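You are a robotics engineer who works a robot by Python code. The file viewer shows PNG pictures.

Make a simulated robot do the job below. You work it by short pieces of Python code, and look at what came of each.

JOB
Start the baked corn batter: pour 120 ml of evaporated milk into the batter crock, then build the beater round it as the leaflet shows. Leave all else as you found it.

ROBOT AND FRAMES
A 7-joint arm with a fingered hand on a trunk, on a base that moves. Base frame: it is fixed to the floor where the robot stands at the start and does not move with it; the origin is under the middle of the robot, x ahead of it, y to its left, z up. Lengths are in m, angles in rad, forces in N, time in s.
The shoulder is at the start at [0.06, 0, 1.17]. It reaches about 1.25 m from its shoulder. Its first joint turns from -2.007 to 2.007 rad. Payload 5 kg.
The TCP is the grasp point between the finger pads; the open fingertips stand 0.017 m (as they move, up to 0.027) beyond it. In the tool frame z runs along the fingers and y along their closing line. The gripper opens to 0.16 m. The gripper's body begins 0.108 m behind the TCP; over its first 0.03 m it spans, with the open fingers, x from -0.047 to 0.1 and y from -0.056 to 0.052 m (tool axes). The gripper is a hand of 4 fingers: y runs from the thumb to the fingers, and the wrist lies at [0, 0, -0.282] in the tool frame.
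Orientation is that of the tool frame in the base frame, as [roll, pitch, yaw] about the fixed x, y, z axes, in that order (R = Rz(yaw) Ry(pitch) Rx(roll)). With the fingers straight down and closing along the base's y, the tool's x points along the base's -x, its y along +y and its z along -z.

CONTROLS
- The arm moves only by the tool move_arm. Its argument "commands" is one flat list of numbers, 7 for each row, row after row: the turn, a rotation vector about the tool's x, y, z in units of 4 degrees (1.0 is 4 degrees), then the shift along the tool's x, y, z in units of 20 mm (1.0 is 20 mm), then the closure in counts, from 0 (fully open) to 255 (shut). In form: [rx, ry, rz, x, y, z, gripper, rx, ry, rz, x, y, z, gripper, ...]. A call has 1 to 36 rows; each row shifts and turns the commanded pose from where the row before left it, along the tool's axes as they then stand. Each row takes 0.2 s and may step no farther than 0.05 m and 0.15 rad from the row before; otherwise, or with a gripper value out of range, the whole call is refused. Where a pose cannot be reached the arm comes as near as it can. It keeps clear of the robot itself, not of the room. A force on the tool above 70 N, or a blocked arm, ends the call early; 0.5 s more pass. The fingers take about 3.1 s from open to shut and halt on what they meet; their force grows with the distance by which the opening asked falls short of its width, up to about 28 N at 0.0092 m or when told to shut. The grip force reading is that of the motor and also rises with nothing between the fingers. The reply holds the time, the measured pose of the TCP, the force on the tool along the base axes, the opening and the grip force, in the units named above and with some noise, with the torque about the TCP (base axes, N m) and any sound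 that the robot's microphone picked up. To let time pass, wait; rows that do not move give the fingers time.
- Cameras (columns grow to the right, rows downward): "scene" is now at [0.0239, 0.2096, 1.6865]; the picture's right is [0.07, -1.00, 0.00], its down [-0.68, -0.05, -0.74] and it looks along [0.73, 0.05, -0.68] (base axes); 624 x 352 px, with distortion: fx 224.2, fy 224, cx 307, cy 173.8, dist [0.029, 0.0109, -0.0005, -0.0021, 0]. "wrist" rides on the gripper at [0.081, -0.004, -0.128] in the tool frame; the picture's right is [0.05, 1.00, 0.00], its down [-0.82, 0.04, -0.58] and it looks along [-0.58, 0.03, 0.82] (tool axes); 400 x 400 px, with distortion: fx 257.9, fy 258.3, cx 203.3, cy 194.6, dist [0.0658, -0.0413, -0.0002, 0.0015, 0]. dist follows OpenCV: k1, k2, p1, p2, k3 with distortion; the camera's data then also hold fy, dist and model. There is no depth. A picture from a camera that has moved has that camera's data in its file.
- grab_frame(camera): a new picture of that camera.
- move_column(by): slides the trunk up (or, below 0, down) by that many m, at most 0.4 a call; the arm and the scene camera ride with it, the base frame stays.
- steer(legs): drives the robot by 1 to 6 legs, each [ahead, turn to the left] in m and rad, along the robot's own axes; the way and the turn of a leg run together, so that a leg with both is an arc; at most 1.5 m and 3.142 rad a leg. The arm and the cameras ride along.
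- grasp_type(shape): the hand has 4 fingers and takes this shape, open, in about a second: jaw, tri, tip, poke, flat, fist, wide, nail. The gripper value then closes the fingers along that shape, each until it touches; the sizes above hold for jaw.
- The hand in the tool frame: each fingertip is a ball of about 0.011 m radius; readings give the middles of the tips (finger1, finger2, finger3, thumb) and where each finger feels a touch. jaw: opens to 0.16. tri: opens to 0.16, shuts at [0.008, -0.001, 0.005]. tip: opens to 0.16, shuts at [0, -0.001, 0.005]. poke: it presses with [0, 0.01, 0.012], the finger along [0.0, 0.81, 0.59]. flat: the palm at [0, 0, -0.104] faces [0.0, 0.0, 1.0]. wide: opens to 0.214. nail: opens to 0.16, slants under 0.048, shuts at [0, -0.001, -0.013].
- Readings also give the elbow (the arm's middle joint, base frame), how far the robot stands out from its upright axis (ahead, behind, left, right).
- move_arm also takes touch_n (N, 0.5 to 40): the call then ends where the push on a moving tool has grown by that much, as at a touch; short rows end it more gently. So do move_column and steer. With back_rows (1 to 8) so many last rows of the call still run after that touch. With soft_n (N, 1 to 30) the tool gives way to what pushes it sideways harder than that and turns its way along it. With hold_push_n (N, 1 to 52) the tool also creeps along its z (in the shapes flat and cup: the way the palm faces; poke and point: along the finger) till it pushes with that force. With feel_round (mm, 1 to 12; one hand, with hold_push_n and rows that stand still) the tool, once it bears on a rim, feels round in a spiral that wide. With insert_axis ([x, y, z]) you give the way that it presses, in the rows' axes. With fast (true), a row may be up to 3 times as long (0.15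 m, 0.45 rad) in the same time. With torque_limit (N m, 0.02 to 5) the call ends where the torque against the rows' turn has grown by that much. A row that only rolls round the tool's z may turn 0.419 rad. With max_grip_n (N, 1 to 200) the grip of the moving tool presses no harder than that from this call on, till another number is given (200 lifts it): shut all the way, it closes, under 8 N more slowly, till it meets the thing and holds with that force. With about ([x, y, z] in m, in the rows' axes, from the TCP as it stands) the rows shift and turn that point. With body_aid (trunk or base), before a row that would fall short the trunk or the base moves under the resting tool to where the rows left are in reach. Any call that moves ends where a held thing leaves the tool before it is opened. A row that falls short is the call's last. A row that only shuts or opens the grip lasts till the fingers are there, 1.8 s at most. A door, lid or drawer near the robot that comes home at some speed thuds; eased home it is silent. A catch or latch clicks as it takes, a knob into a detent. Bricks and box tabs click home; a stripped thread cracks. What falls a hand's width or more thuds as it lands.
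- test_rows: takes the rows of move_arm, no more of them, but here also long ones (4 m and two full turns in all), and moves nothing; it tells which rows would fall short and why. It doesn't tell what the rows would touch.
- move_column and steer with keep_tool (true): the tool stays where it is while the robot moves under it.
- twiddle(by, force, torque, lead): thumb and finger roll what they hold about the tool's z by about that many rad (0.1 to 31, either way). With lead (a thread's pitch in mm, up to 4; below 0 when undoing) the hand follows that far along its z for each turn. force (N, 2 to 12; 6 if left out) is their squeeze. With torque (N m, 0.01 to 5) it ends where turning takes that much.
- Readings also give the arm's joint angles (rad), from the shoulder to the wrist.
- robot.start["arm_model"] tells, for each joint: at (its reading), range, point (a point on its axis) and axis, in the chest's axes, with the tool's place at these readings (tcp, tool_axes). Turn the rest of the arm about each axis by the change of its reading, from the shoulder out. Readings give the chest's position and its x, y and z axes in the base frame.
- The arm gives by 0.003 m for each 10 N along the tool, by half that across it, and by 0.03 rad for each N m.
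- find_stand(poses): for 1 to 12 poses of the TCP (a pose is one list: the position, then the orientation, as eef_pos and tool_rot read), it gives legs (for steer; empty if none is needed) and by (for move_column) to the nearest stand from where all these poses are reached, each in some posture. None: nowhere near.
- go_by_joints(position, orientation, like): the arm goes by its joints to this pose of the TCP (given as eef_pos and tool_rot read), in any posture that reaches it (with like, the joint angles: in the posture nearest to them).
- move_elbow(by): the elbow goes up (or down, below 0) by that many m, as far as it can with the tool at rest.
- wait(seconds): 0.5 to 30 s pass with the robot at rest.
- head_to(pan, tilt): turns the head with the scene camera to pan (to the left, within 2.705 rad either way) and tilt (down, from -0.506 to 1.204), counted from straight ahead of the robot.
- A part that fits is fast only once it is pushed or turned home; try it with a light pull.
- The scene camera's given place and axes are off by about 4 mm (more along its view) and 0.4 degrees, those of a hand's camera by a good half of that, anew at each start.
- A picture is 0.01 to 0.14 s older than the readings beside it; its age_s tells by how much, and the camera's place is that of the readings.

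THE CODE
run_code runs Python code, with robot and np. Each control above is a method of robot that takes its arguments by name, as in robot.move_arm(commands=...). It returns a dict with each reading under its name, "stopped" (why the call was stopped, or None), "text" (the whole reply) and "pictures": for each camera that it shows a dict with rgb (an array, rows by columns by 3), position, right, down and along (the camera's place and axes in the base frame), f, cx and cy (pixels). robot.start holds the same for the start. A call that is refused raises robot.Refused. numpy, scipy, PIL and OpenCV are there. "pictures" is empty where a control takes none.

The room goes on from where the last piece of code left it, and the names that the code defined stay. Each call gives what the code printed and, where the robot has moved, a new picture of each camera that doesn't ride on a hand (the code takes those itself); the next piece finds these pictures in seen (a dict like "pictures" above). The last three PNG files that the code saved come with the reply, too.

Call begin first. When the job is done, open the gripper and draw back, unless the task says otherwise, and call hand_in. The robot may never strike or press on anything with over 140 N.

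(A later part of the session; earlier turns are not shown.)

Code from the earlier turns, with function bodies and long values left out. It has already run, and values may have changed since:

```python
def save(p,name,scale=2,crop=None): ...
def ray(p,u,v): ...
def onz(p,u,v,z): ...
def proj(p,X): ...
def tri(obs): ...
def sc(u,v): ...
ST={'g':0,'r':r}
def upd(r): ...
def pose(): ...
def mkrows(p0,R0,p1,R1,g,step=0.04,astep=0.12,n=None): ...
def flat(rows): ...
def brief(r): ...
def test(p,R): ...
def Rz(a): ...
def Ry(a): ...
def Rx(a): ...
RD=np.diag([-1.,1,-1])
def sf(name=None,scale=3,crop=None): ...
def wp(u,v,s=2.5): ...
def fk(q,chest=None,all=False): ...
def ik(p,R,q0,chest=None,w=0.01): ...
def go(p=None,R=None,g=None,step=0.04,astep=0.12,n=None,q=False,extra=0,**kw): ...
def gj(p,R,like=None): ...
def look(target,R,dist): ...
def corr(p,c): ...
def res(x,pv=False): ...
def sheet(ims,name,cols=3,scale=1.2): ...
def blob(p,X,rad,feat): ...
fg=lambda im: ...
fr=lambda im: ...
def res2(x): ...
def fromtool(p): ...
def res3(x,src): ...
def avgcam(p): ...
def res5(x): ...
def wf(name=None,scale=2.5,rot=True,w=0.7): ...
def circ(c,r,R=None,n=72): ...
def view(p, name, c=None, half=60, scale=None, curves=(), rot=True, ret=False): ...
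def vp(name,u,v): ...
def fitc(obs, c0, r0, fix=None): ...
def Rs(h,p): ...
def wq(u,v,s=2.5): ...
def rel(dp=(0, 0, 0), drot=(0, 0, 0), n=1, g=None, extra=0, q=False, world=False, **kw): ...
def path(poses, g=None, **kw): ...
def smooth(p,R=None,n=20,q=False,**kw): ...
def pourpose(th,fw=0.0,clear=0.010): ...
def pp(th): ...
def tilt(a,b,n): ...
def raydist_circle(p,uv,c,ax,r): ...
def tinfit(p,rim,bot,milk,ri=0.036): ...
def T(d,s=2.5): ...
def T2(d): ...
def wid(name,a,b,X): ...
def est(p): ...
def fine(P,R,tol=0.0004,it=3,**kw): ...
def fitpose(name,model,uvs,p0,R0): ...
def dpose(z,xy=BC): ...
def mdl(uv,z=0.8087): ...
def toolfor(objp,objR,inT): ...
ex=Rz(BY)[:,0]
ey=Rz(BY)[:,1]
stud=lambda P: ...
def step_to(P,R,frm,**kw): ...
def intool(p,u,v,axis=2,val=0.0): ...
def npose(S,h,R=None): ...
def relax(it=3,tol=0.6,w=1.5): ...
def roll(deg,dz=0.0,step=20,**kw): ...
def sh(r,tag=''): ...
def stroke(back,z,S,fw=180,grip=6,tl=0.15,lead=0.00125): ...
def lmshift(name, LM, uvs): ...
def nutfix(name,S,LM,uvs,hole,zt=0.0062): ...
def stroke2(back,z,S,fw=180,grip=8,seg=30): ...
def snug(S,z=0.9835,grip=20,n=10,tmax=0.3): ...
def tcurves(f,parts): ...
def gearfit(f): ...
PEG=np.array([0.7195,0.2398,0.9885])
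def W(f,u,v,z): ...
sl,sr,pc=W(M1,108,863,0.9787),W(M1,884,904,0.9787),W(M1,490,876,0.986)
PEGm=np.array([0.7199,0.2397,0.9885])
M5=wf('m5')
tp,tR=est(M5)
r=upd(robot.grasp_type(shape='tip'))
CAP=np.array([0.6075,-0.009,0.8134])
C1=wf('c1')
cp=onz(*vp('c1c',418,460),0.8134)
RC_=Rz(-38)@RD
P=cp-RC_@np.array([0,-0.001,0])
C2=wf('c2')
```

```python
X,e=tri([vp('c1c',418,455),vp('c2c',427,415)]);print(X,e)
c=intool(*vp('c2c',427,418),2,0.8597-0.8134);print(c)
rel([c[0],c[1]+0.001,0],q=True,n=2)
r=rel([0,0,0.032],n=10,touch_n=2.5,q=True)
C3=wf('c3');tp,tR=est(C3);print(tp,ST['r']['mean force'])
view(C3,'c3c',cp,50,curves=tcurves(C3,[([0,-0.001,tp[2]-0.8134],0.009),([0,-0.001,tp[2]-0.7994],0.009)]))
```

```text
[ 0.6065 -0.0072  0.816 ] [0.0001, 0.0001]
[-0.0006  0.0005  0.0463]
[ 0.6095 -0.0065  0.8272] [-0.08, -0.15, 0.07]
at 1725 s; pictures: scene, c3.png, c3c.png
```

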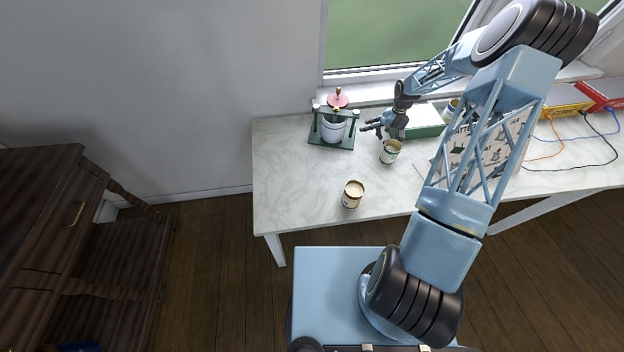

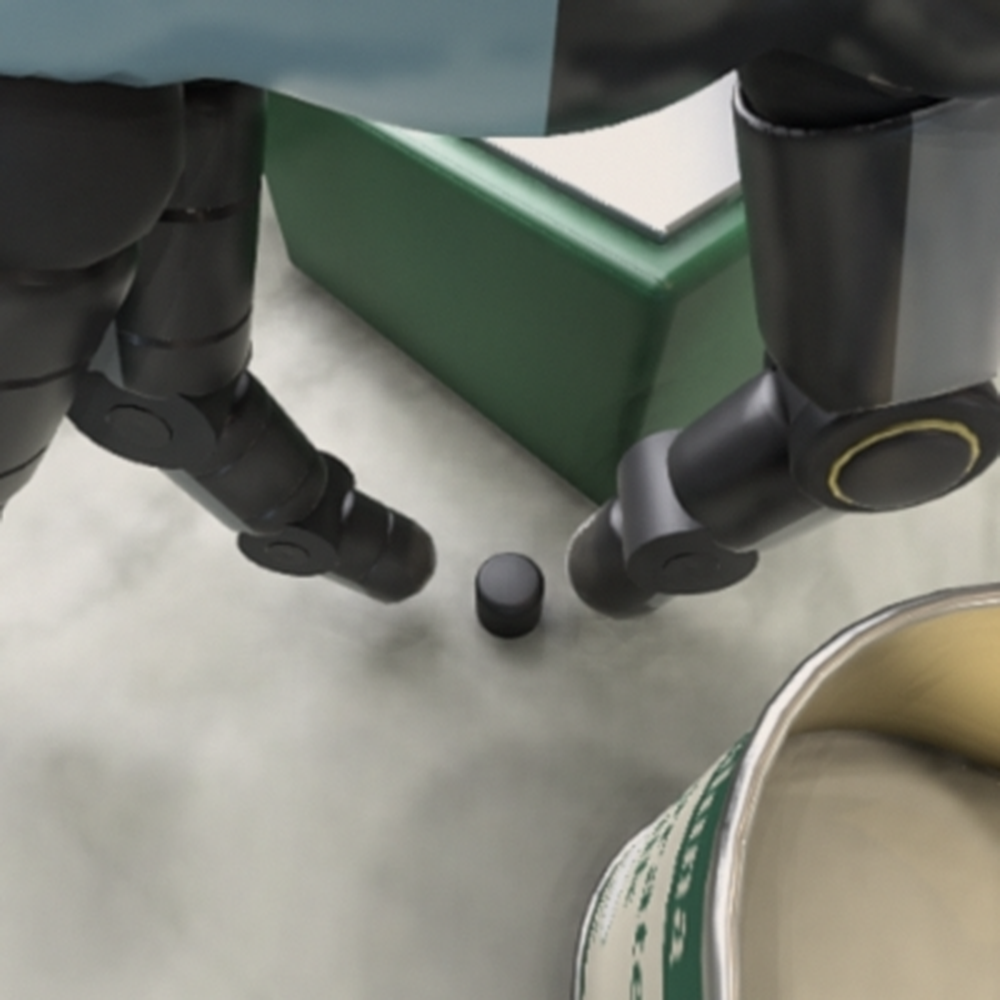

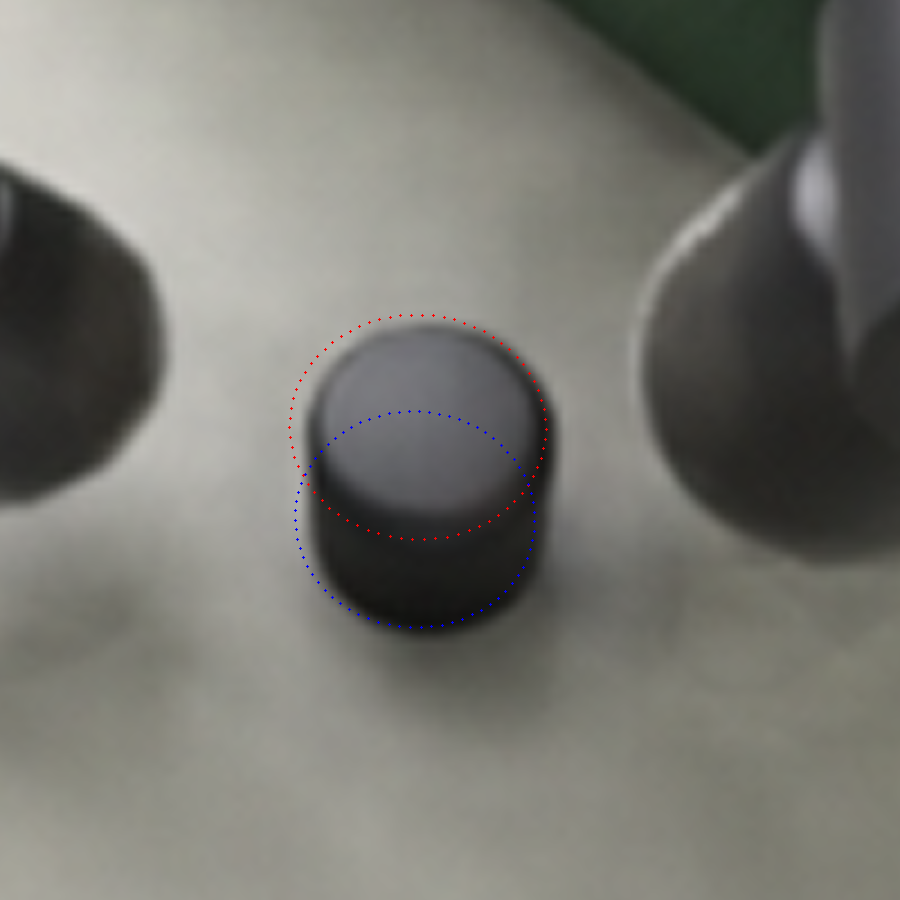

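```python
rel([0.0009,-0.001,0],q=True,n=2)
r=rel([0,0,0.013],n=13,touch_n=2.5,q=True)
r=rel([0,0,0],extra=2,hold_push_n=3,q=True);sh(r);print(r.get('touch'))
C4=wf();tp,tR=est(C4)
a=view(C4,'c4a',cp,50,curves=tcurves(C4,[([-0.0005,-0.001,tp[2]-0.8134],0.009),([-0.0005,-0.001,tp[2]-0.7994],0.009)]))
print(tp)
```

```text
time=1728.4 | eef_pos=[0.6083, -0.0083, 0.8181] | tool_rot=[-3.138, -0.001, 2.477] | wrist_force=[0.9, -0.1, 0.4] | moment=[-0.06, 0.03, 0.03] | gripper_width=0.0315 | gripper_force=0.0 | joint angles=[0.496, 0.922, 0.325, 1.62, -0.422, 0.674, -0.873] | STOP: stopped in row 12: the force on the tool changed by as much as was asked; the commanded pose now lies on the row's line, as far along as the tool got
    ['touch: [-, -, -, [-0.0024, -0.0321, 0.0187]]', "joints allow a turn about the tool's z of: [4.887, -2.618]", "stopped in row 12: the force on the tool changed by as much as was asked; the commanded pose now lies on the row's line, as far along as the tool got"]
 [0.6078, -0.0084, 0.8178] -38.1 [-0.26, -0.04, 2.92] [-0.09, 0.04, -0.04] 0.0319 []
[None, None, None, [-0.0018, -0.0321, 0.0191]]
[ 0.6075 -0.0074  0.8184]
at 1730 s; pictures: scene, c4a.png
```

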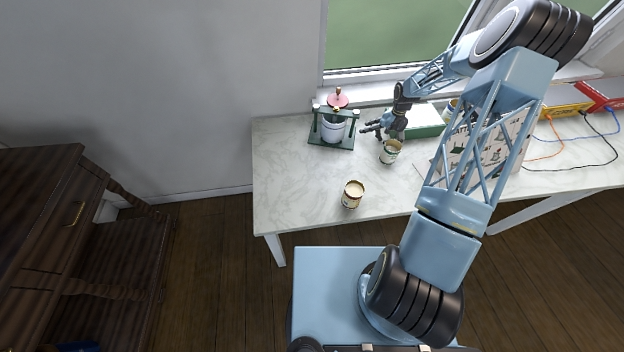

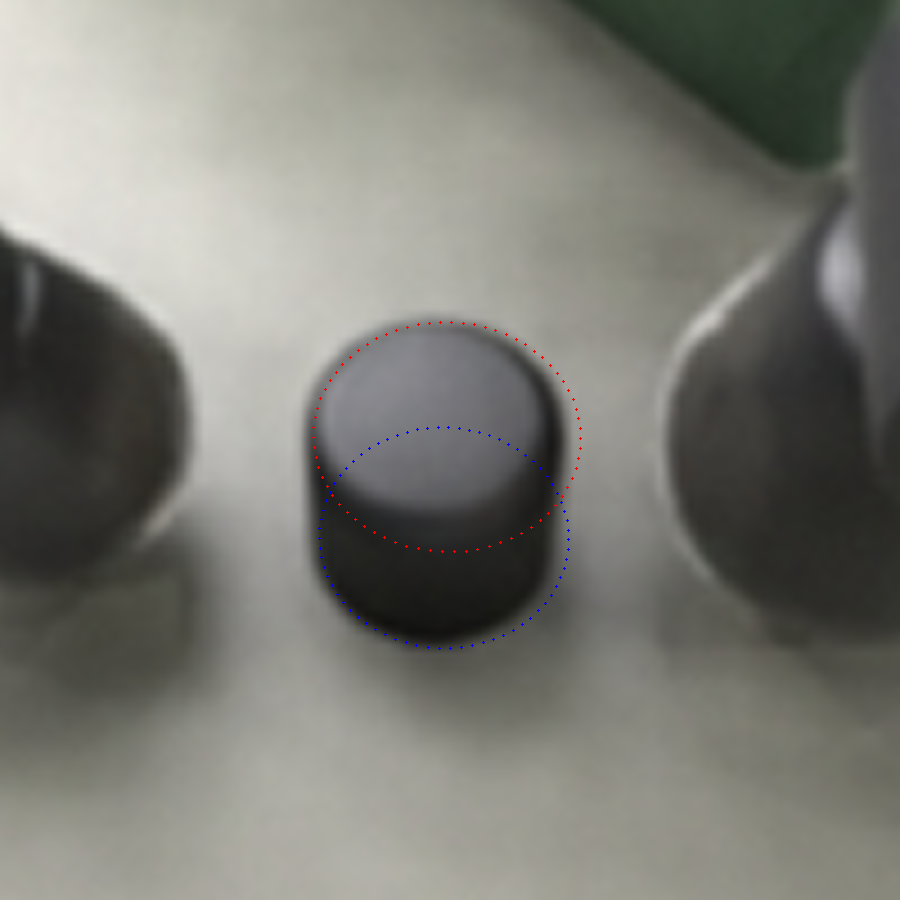

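```python
r=rel(g=255,extra=7,max_grip_n=5,hold_push_n=3,q=True);sh(r);print(r.get('touch'),r['fingertips'])
fa=wf()
r=rel([0,0,-0.006],n=4,q=True,extra=3);sh(r);print(r.get('touch'),r['fingertips'])
upd(robot.wait(seconds=3))
fb=wf();print(est(fa)[0],est(fb)[0],ST['r'].get('touch'))
cv=lambda f:tcurves(f,[([-0.0005,-0.0005,0.005],0.0085),([-0.0005,-0.0005,0.019],0.0085)])
sheet([view(fa,'a',[198,168],35,ret=True,curves=cv(fa)),view(fb,'b',[198,168],35,ret=True,curves=cv(fb))],'lift',2,0.8)
```

```text
[0.6077, -0.0066, 0.8184] -37.6 [-0.97, -0.93, 2.99] [-0.06, 0.01, 0.01] 0.015 []
[None, [-0.0001, 0.0082, 0.0059], None, [0.0022, -0.0144, 0.0091]] [[0.0298, 0.1106, -0.0047], [0.0008, 0.0162, 0.0057], [-0.0299, 0.1065, -0.001], [-0.0002, -0.0187, 0.0036]]
 [0.6085, -0.0069, 0.8239] -37.6 [0.0, -0.16, -0.2] [0.01, 0.01, -0.01] 0.0145 []
[None, [-0.0001, 0.0072, 0.006], None, [0.0003, -0.0097, 0.0037]] [[0.0297, 0.1005, 0.0023], [-0.0001, 0.0165, 0.0057], [-0.0298, 0.0994, 0.0013], [-0.0002, -0.0187, 0.0036]]
[ 0.6074 -0.0069  0.8179] [ 0.6079 -0.0068  0.8235] [None, [0.0006, 0.0075, 0.0066], None, [0.0, -0.0101, 0.0042]]
at 1738 s; pictures: scene, lift.png
```

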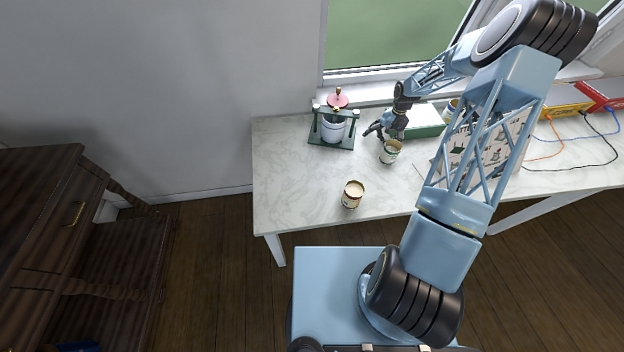

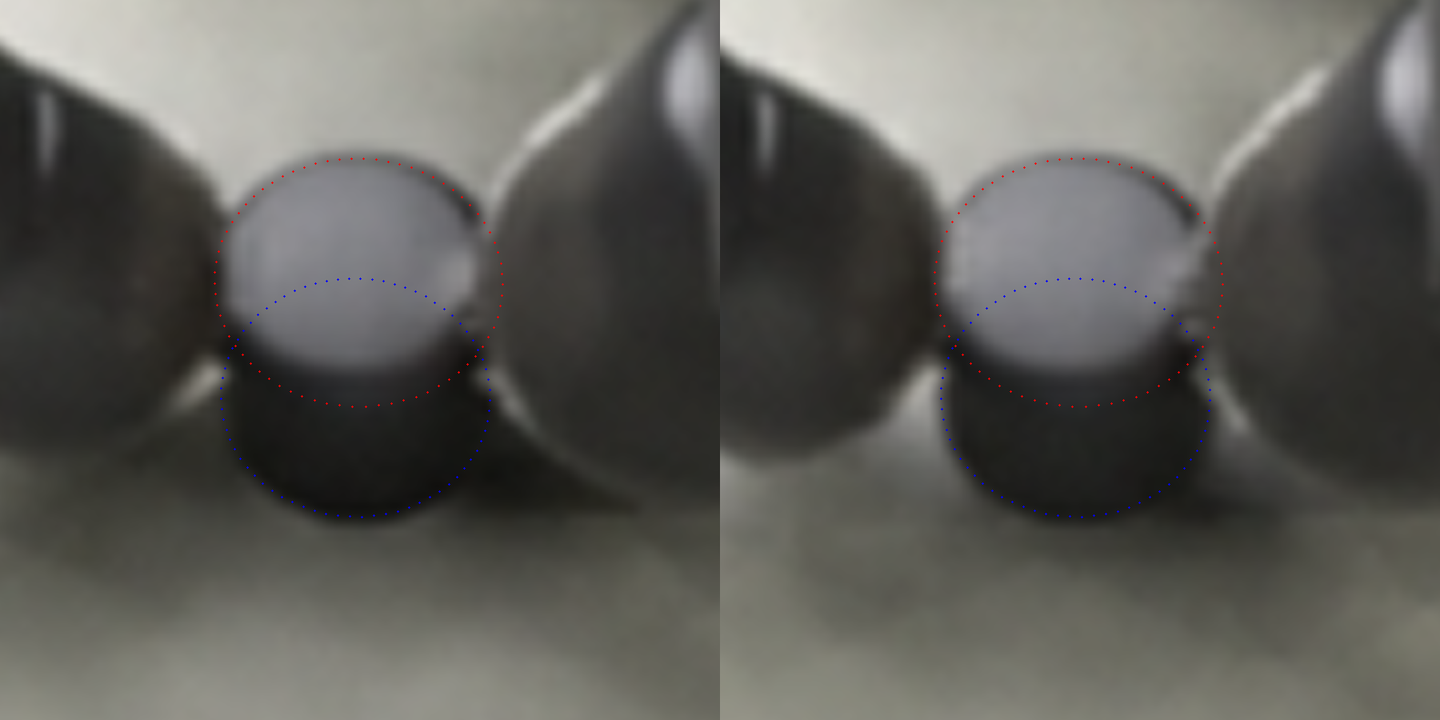

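```python
CinT=np.array([-0.0005,-0.0005,0.019])
p0,_=pose()
r=smooth([p0[0],p0[1],1.07],RC_,n=20,q=True);sh(r)
RK=Rz(-15)@RD
Pk=PEGm-RK@CinT
r=smooth(Pk+RK@np.array([0.032,0,0])+[0,0,0.06],RK,n=20,q=True);sh(r)
r=go(Pk+RK@np.array([0.032,0,0])+[0,0,0.007],RK,n=12,q=True,touch_n=2.5);sh(r)
N1=wf('n1');print(est(N1)[0])
view(N1,'n1c',PEGm+[-0.012,0,0],45,curves=[circ(PEGm,0.002),circ([*PEGm[:2],0.978],0.0045)]+cv(N1))
```

```text
[0.6073, -0.0067, 1.0695] -38.1 [-0.3, 0.0, 0.6] [-0.02, 0.01, 0.0] 0.0144 []
 [0.6922, 0.2488, 1.0677] -15.3 [-0.3, 0.2, -0.2] [-0.01, -0.02, -0.02] 0.0144 []
 [0.6869, 0.2481, 1.0142] -14.9 [0.3, 0.3, -0.1] [-0.01, 0.02, 0.01] 0.0144 []
[0.6867 0.2479 1.0152]
at 1750 s; pictures: scene, n1.png, n1c.png
```

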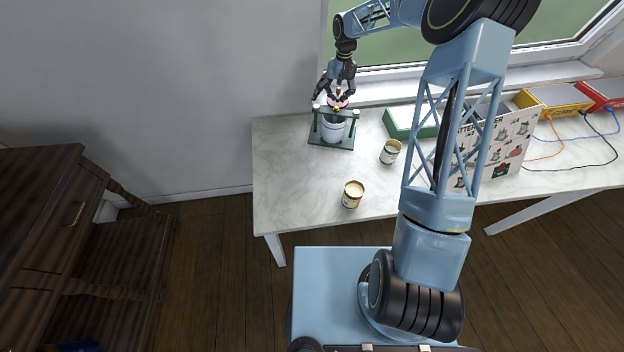

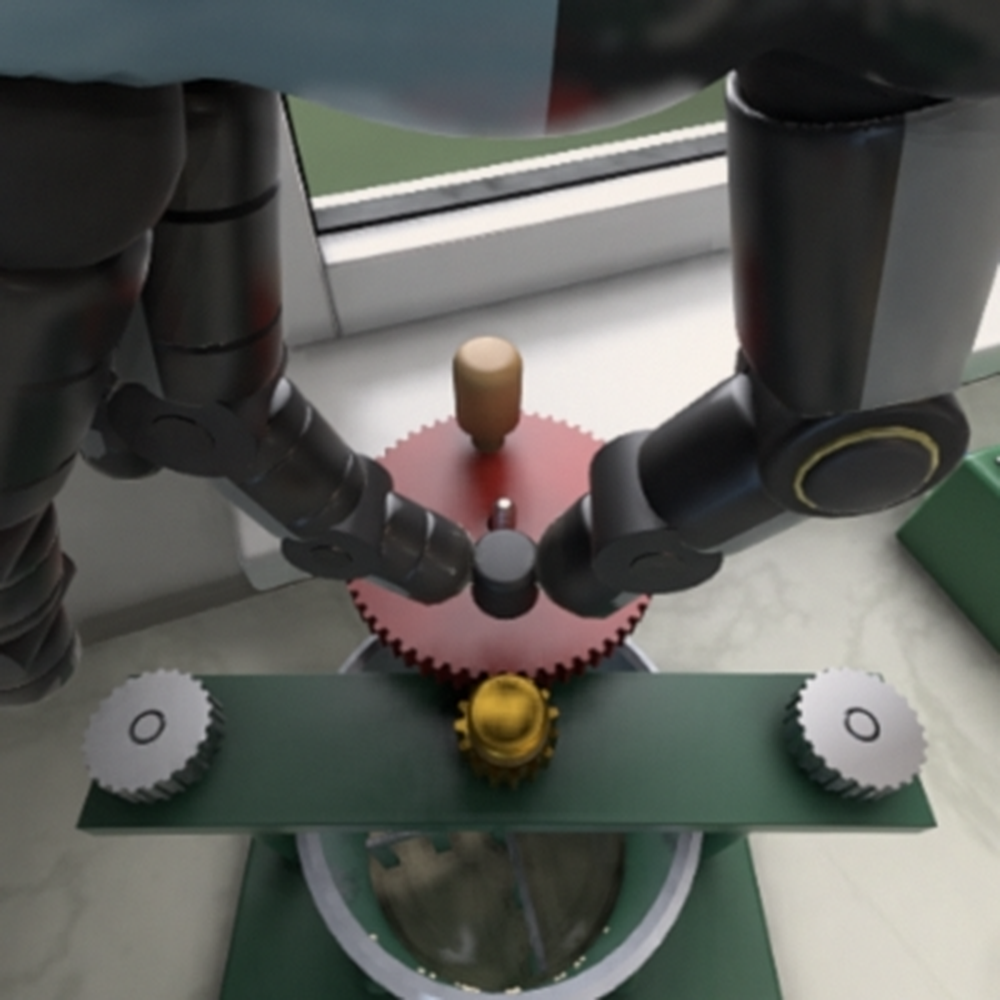

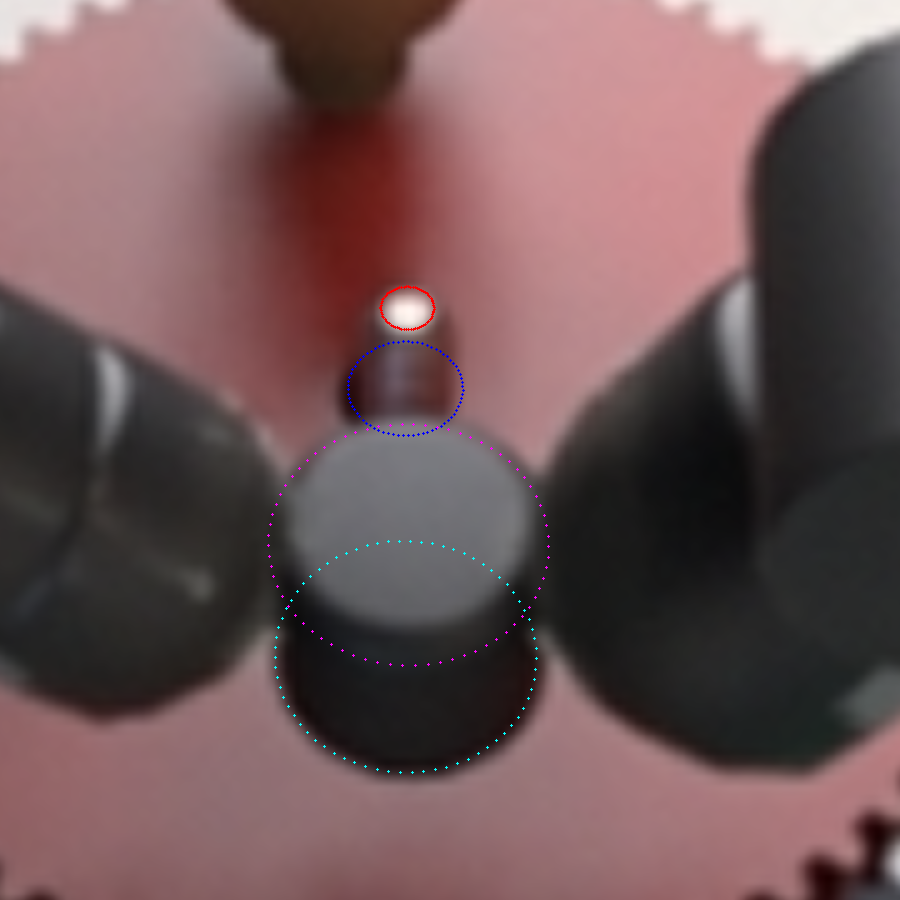

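```python
CinT=np.array([-0.0003,-0.0009,0.019])
pg=onz(*vp('n1c',406,311),0.9885);print(pg)
a,b=W(N1,147,726,0.9787),W(N1,861,724,0.9787);print(a,b,(pg-(a+b)/2)[:2]@ex[:2],(pg-(a+b)/2)[:2]@ey[:2])
step_to(pg-RK@CinT+[0,0,0.004],RK,N1,touch_n=2.5)
N2=wf('n2');tp,tR=est(N2);print(tp,tp+tR@CinT)
```

```text
[0.7196 0.2398 0.9885]
[0.6771 0.341  0.9787] [0.6403 0.1654 0.9787] 0.062320974972190475 -0.00044940717854992243
step [32.8923 -7.1282 -3.6779] [ 0.1018  0.2233 -0.1439]
[0.72   0.2413 1.0112] [0.7202 0.2405 0.9922]
at 1753 s; pictures: scene, n2.png
```

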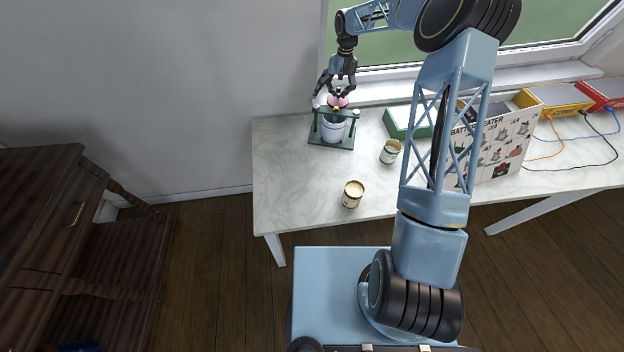

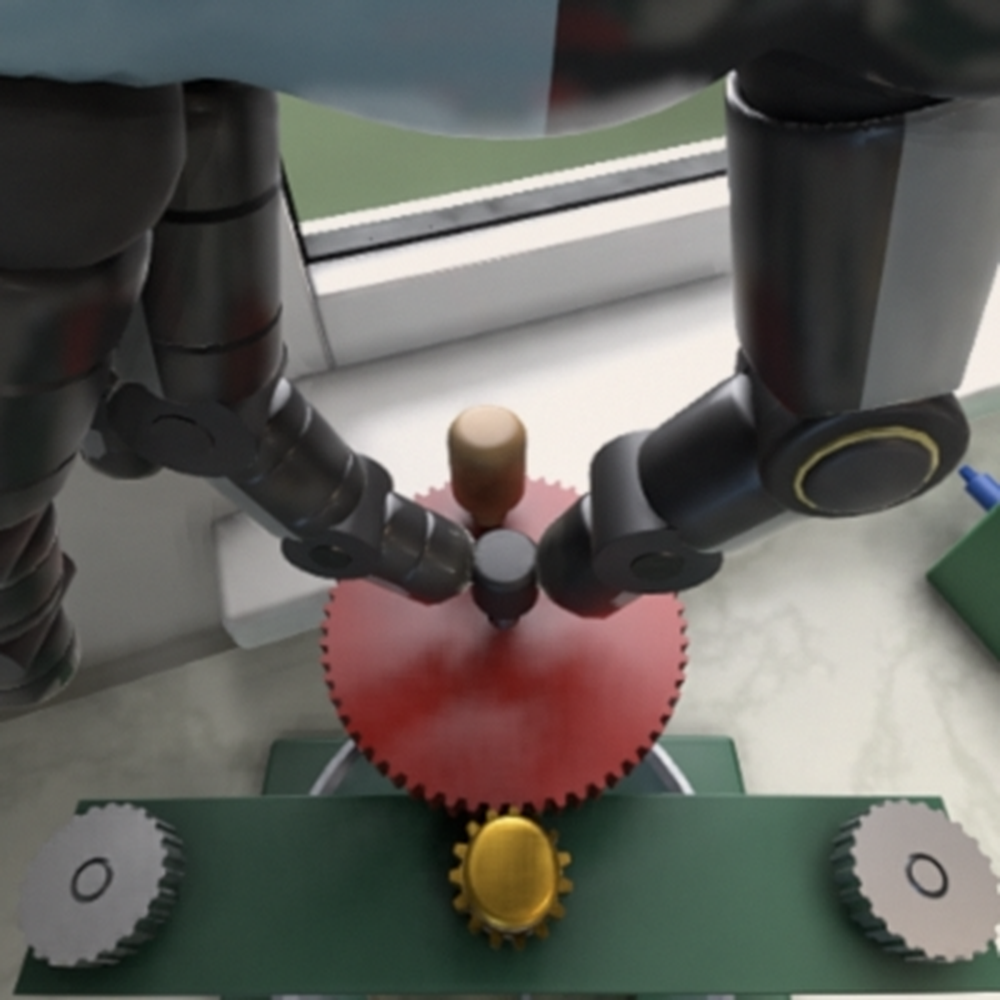

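```python
a2,b2=W(N2,91,879,0.9787),W(N2,927,875,0.9787);print((a2-a)*1000,(b2-b)*1000)
pg2=(a2+b2)/2+0.0628*ex-0.0005*ey
err=pg2-(tp+tR@CinT);print(err*1000)
rel([err[0],err[1],0],world=True,q=True,n=2)
r0=upd(robot.wait(seconds=1));print(r0['mean force'],r0['eef_pos'])
r=rel([0,0,0.016],n=20,touch_n=1.5)
N3=wf(w=1);tp,tR=est(N3);print(tp,tp+tR@CinT,ST['r']['mean force'],ST['r'].get('touch'))
view(N3,'n3c',[198,160],45,curves=cv(N3))
```

```text
[0.4543 0.6244 0.    ] [0.3732 0.0182 0.    ]
[  0.3201  -0.4664 -13.4854]
[-0.4, 0.15, -0.11] [0.7208, 0.2409, 1.0113]
time=1758.8 | eef_pos=[0.7209, 0.2408, 0.9968] | tool_rot=[3.135, 0.003, 2.881] | wrist_force=[1.6, 0.4, 1.4] | moment=[-0.04, 0.04, 0.0] | gripper_width=0.0144 | gripper_force=5.0 | joint angles=[0.227, 0.862, 0.508, 1.314, -0.428, 1.068, -0.984] | STOP: None
    ['touch: [-, [0.0, 0.0082, 0.0059], -, [0.0005, -0.0124, 0.0077]]', "joints allow a turn about the tool's z of: [4.712, -2.269]"]
[0.7203 0.2405 0.996 ] [0.7204 0.2397 0.977 ] [0.42, -0.15, 1.68] [None, [-0.0002, 0.0084, 0.0051], None, [-0.0001, -0.0132, 0.0092]]
at 1760 s; pictures: scene, n3c.png
```

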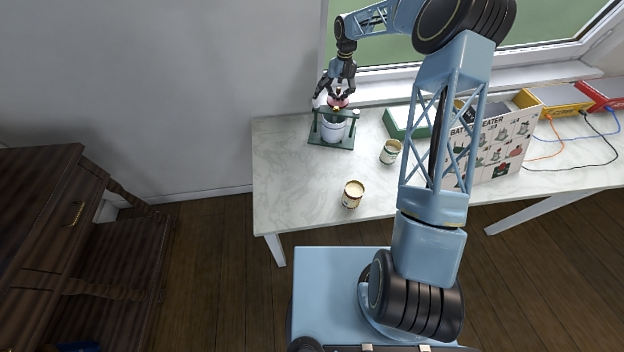

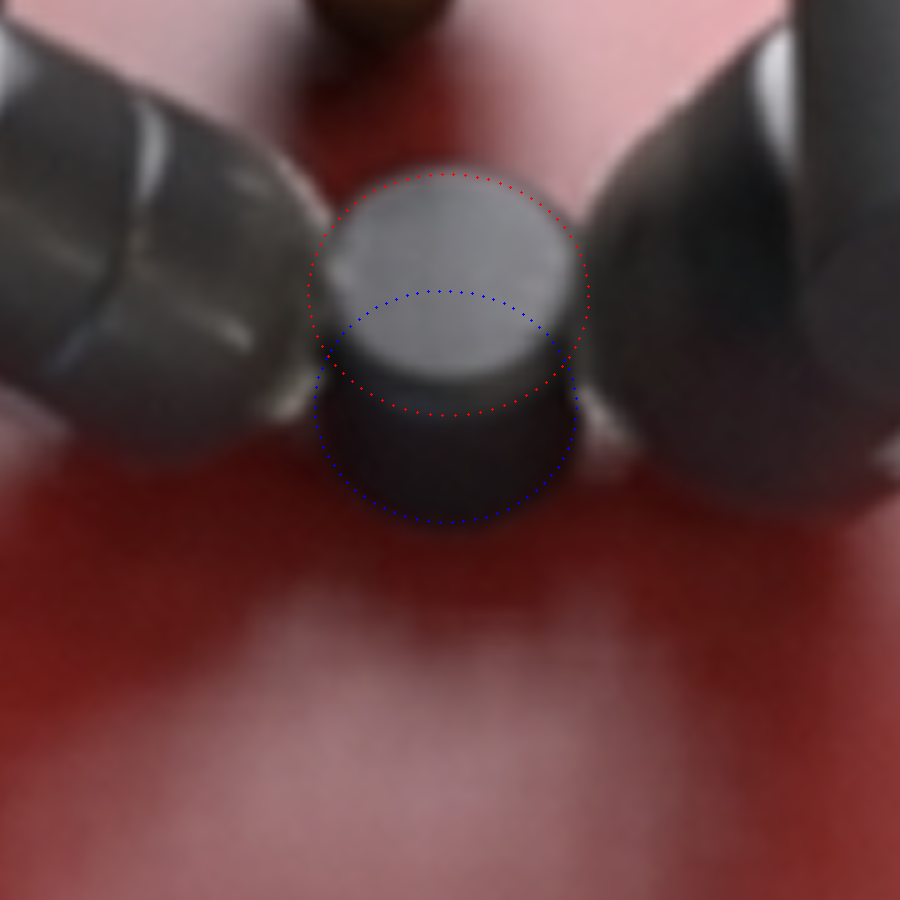

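```python
r=rel([0,0,-0.001],q=True,n=1);sh(r)
r=rel(g=210,extra=3,q=True);sh(r)
r=rel([0,0,-0.028],n=6,q=True);sh(r)
N4=wf();tp,tR=est(N4)
view(N4,'n4c',PEGm,40,curves=[circ([*pg2[:2],0.9925],0.0085),circ([*pg2[:2],0.9775],0.0085)])
r=rel(g=255,extra=3,q=True,max_grip_n=10);sh(r)
r=rel([0,0,0.02],n=14,touch_n=2.0)
for i in range(6):
    r=rel([0,0,0.0012],n=2,q=True,extra=2);sh(r,i)
    if r['mean force'][2]>14: break
f=wf();view(f,'n5c',PEGm,50);print(est(f)[0])
```

```text
[0.7207, 0.2401, 0.9967] -14.9 [0.8, 0.9, 0.2] [0.01, 0.04, 0.01] 0.0144 []
 [0.7208, 0.2402, 0.9965] -14.9 [0.16, -0.19, 0.07] [-0.02, 0.0, -0.03] 0.0273 []
 [0.7195, 0.24, 1.0242] -14.9 [-0.1, -0.1, 0.7] [0.01, 0.0, -0.02] 0.0273 []
 [0.7195, 0.24, 1.0237] -14.9 [-0.28, -0.13, -0.05] [0.0, 0.0, 0.01] 0.0 []
time=1769.9 | eef_pos=[0.7213, 0.2414, 1.0094] | tool_rot=[3.134, 0.003, 2.881] | wrist_force=[-0.1, -0.5, 1.6] | moment=[0.03, -0.06, -0.01] | gripper_width=0.0 | gripper_force=9.7 | joint angles=[0.227, 0.848, 0.51, 1.306, -0.417, 1.089, -0.991] | STOP: stopped in row 12: the force on the tool changed by as much as was asked; the commanded pose now lies on the row's line, as far along as the tool got
    ["joints allow a turn about the tool's z of: [4.712, -2.269]", "stopped in row 12: the force on the tool changed by as much as was asked; the commanded pose now lies on the row's line, as far along as the tool got"]
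0 [0.7214, 0.2415, 1.0092] -14.9 [-0.37, 0.27, 2.15] [0.08, -0.04, -0.01] 0.0 []
1 [0.7214, 0.2417, 1.009] -14.9 [-0.55, -0.2, 4.77] [0.02, -0.01, 0.03] 0.0 []
2 [0.7195, 0.2403, 1.0095] -14.9 [0.78, 0.5, 4.76] [-0.04, 0.04, 0.0] 0.0 ['heard: snap']
3 [0.7195, 0.2403, 1.0096] -14.9 [-0.27, -0.36, 6.47] [-0.02, 0.04, 0.0] 0.0 []
4 [0.7195, 0.2403, 1.0096] -14.9 [-0.4, -0.08, 8.86] [-0.06, 0.03, 0.0] 0.0 []
5 [0.7197, 0.2403, 1.0094] -14.9 [-0.63, -0.52, 12.78] [-0.08, 0.02, 0.01] 0.0 []
[0.7195 0.2402 1.0092]
at 1776 s; pictures: scene, n4c.png, n5c.png
```

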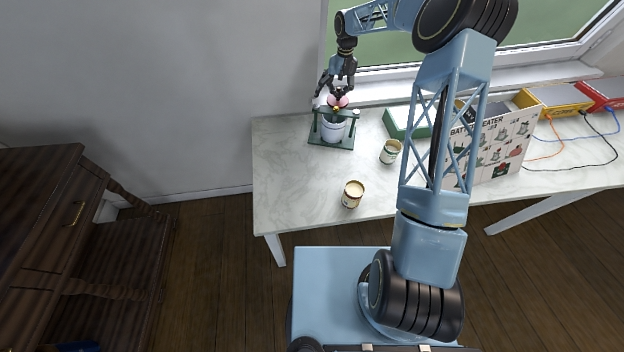

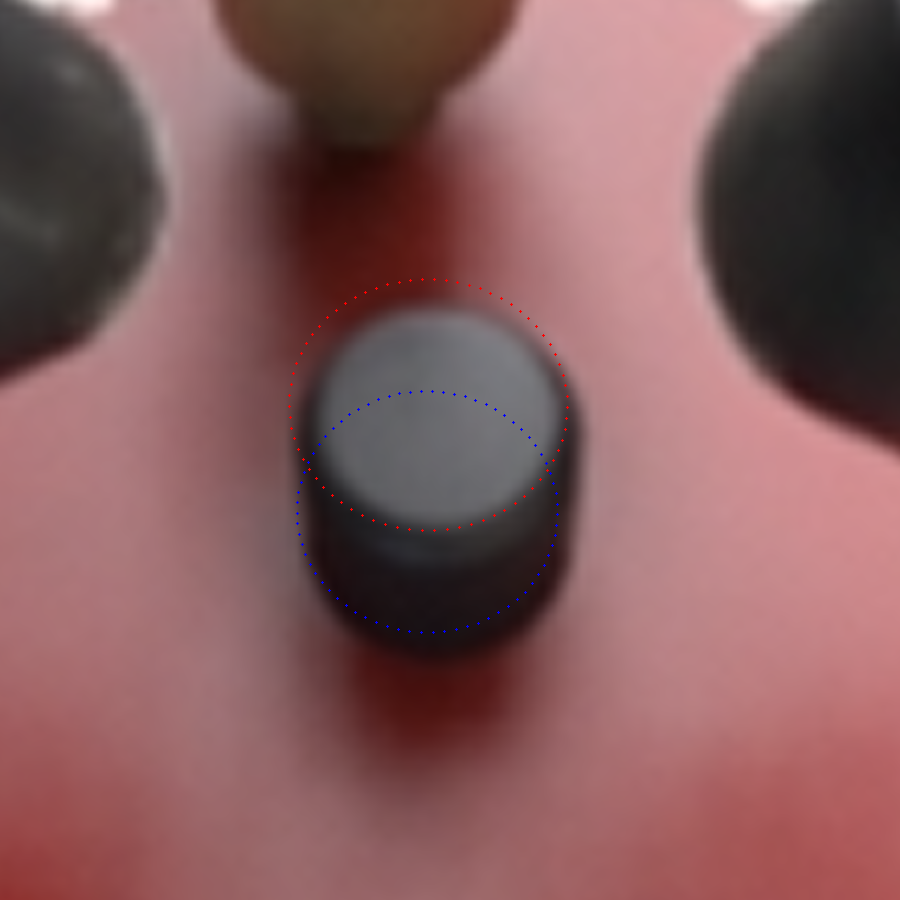

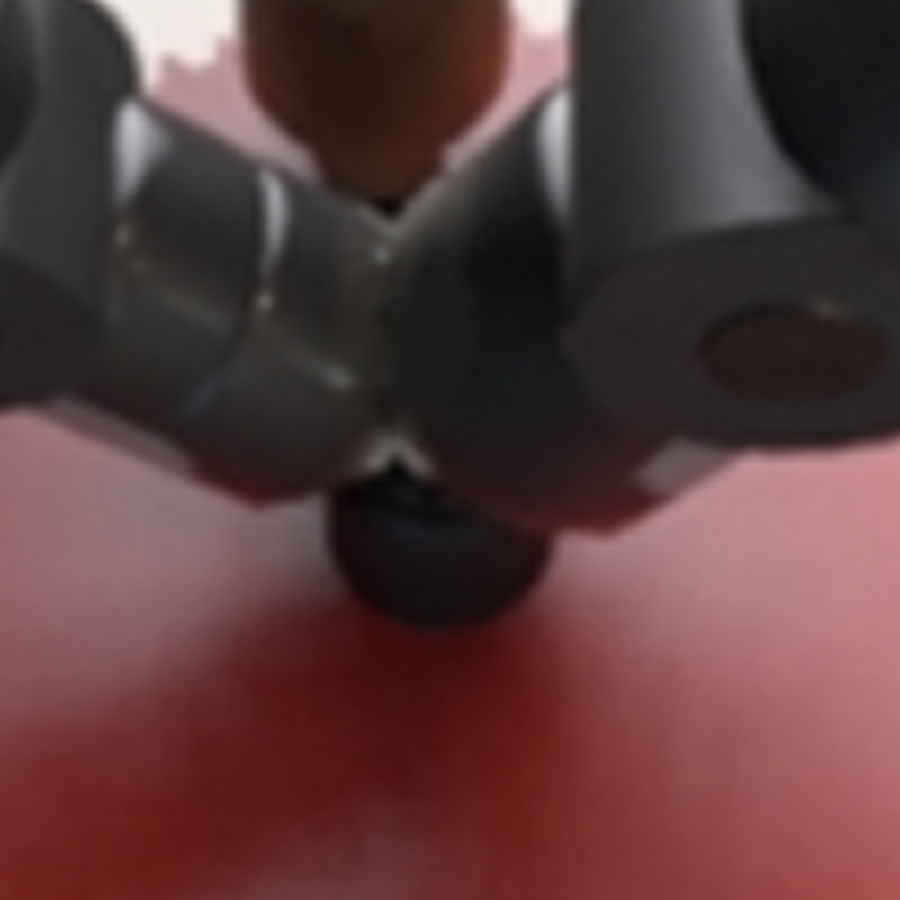

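```python
r=rel([0,0,-0.014],n=5,q=True);sh(r)
r=rel(g=210,extra=3,q=True)
N6=wf();tp,tR=est(N6)
step_to(np.r_[pg2[:2],0.9980]-RK@np.array([-0.0003,-0.001,0]),RK,N6,touch_n=3)
r=rel(g=255,extra=6,max_grip_n=6,q=True);sh(r);print(r.get('touch'))
for i in range(4):
    r=rel([0,0,-0.001],n=1,q=True,extra=3);sh(r,i)
    if r['mean force'][2]<-1.3: break
f=wf();view(f,'n6c',[198,160],45)
r=rel([0,0,0.001],n=1,q=True)
r=rel(g=205,extra=3,q=True);sh(r)
r=rel([0,0,-0.06],n=10,q=True);sh(r)
N7=wf('n7')
```

```text
[0.7209, 0.2403, 1.0173] -15.0 [-0.6, -0.5, -0.3] [0.01, -0.01, 0.02] 0.0 []
step [  0.2608   0.8622 -18.5737] [-0.3128 -0.2385 -0.0643]
 [0.7209, 0.2415, 1.0002] -14.9 [-0.24, -1.36, 0.25] [-0.05, 0.01, 0.0] 0.0131 []
[None, [0.0002, 0.0069, 0.0068], None, [-0.0004, -0.0102, 0.0069]]
0 [0.7209, 0.2415, 1.0002] -14.9 [-0.38, -2.81, 0.76] [0.0, 0.01, 0.02] 0.0131 []
1 [0.7198, 0.2404, 0.9992] -14.9 [-0.62, -1.69, -1.54] [-0.01, -0.03, 0.05] 0.0128 []
 [0.7201, 0.2416, 0.999] -14.9 [-0.25, -0.87, -0.01] [0.03, 0.01, 0.01] 0.0322 []
 [0.7202, 0.2406, 1.0592] -14.9 [0.3, 0.9, -0.2] [0.0, 0.0, 0.01] 0.0322 []
at 1792 s; pictures: scene, n6c.png, n7.png
```

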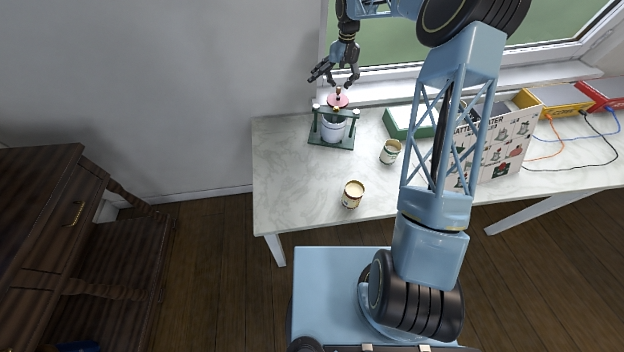

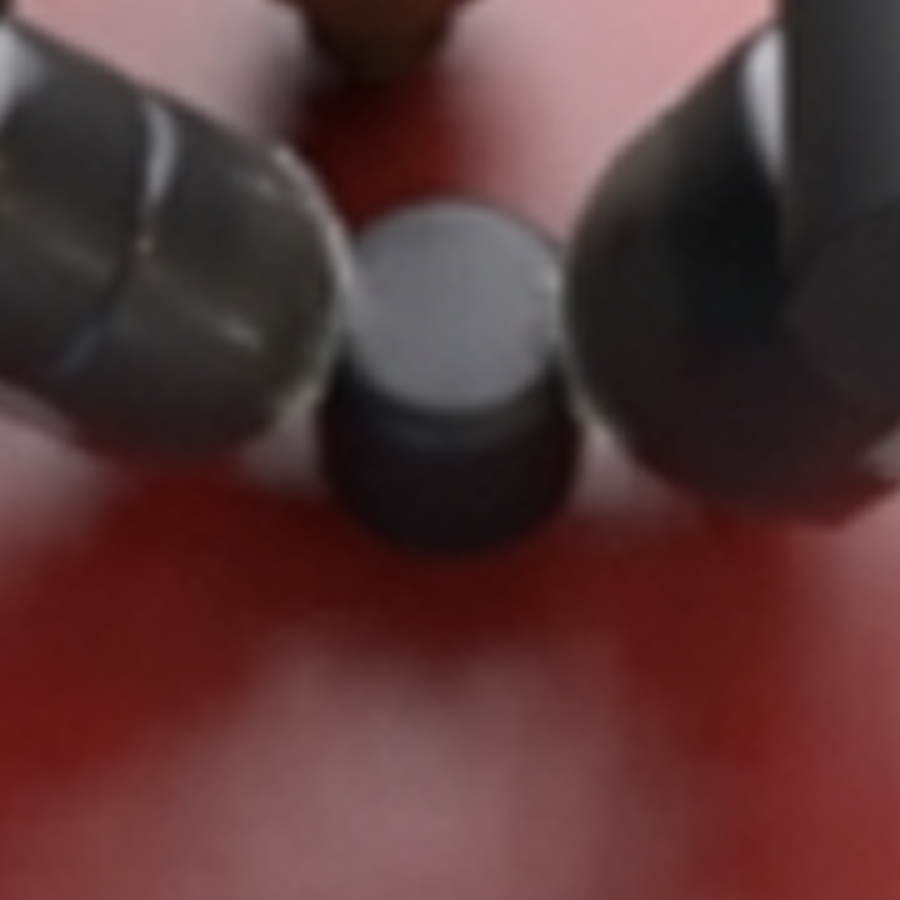

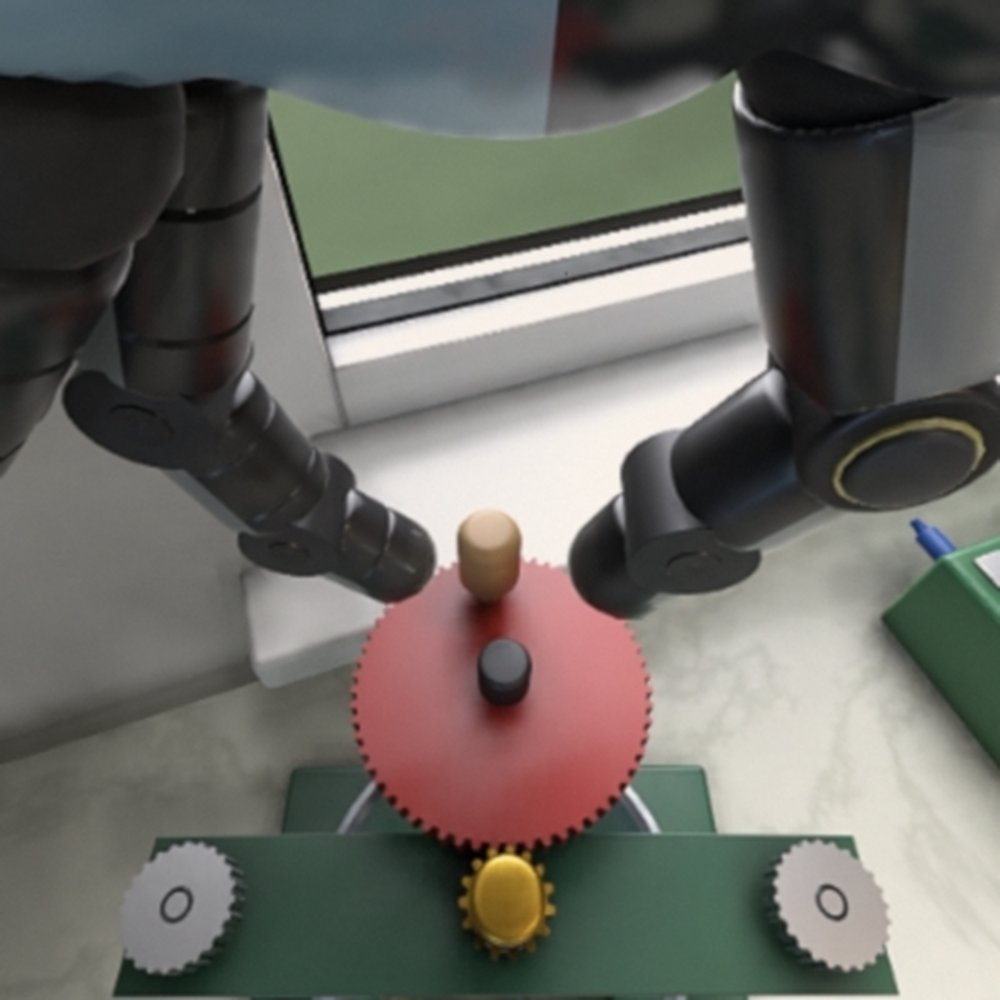

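```python
hd=W(N7,489,532,1.018);print(hd, W(N7,489,597,0.9775))
VP=np.array([0.66,0.255,1.06])
go(VP,RK,q=True,g=195)
T0=wf()
hc=np.array([0.7555,0.2345,0])
go([hc[0],hc[1]+0.001,1.06],RK,q=True)
go([hc[0],hc[1]+0.001,1.014],RK,q=True,n=10,touch_n=2)
T1=wf('t1');print(ST['r']['mean force'],ST['r']['gripper_width'])
```

```text
[0.753  0.2372 1.018 ] [0.7517 0.2377 0.9775]
[-0.25, -0.14, 0.2] 0.0375
at 1797 s; pictures: scene, t1.png
```

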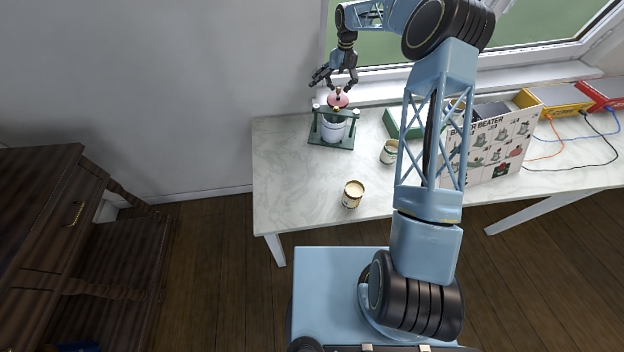

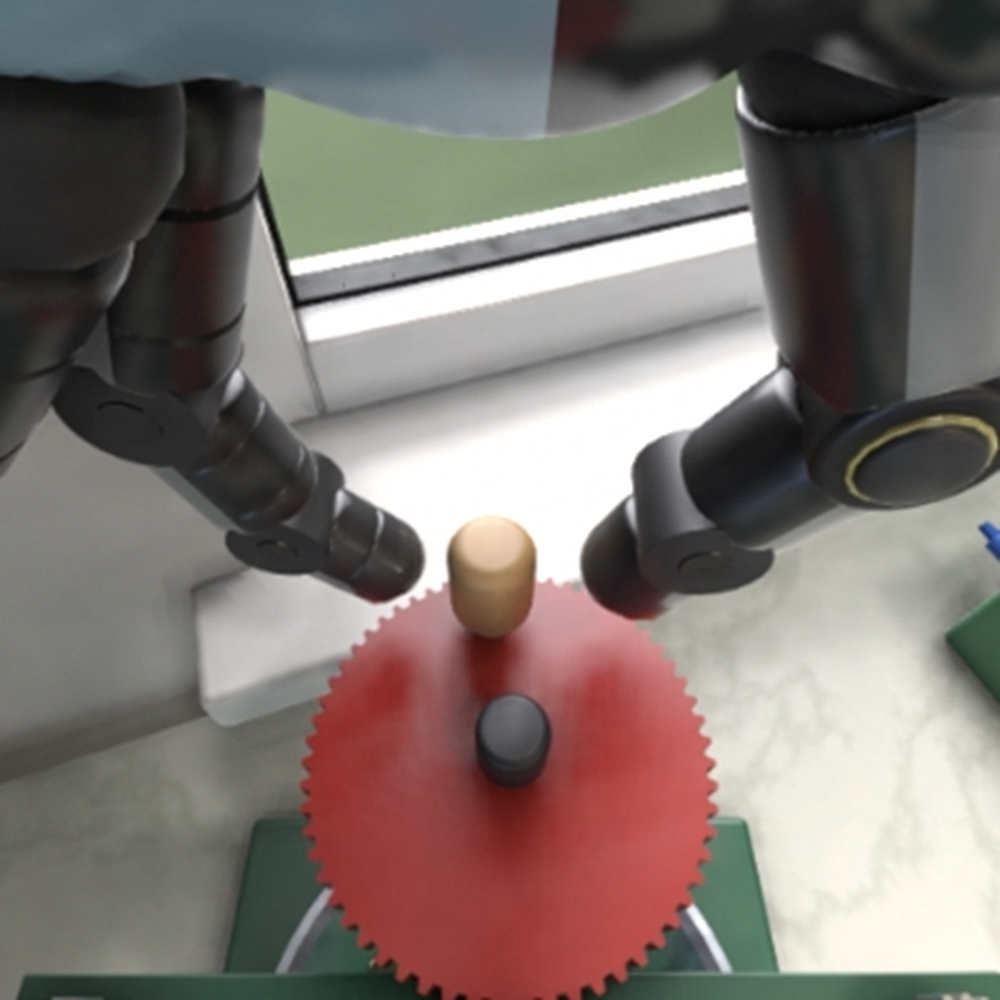

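```python
r=rel([0.001,-0.0115,0],n=14,touch_n=4,extra=2);
r=rel([0,0.005,0],n=3,q=True)
r=rel([0,0,-0.046],n=8,q=True);sh(r)
go(VP,RK,q=True)
T2=wf('t2')
sheet([view(T0,'a',[200,130],90,ret=True),view(T2,'b',[200,130],90,ret=True)],'turn',2,0.8)
```

```text
time=1800.8 | eef_pos=[0.7522, 0.2246, 1.0129] | tool_rot=[-3.139, 0.001, 2.883] | wrist_force=[0.5, 0.7, -0.5] | moment=[-0.01, 0.02, -0.05] | gripper_width=0.0385 | gripper_force=0.0 | joint angles=[0.211, 0.906, 0.496, 1.18, -0.426, 1.154, -1.03] | STOP: None
    ['mean force: [-0.1, 0.4, 0.32]', 'touch: [-, [-0.0019, 0.0202, 0.0054], -, -]', "joints allow a turn about the tool's z of: [4.712, -2.269]"]
 [0.752, 0.2294, 1.0604] -14.8 [0.4, 0.6, -0.1] [0.02, -0.02, -0.01] 0.0374 []
at 1806 s; pictures: scene, t2.png, turn.png
```

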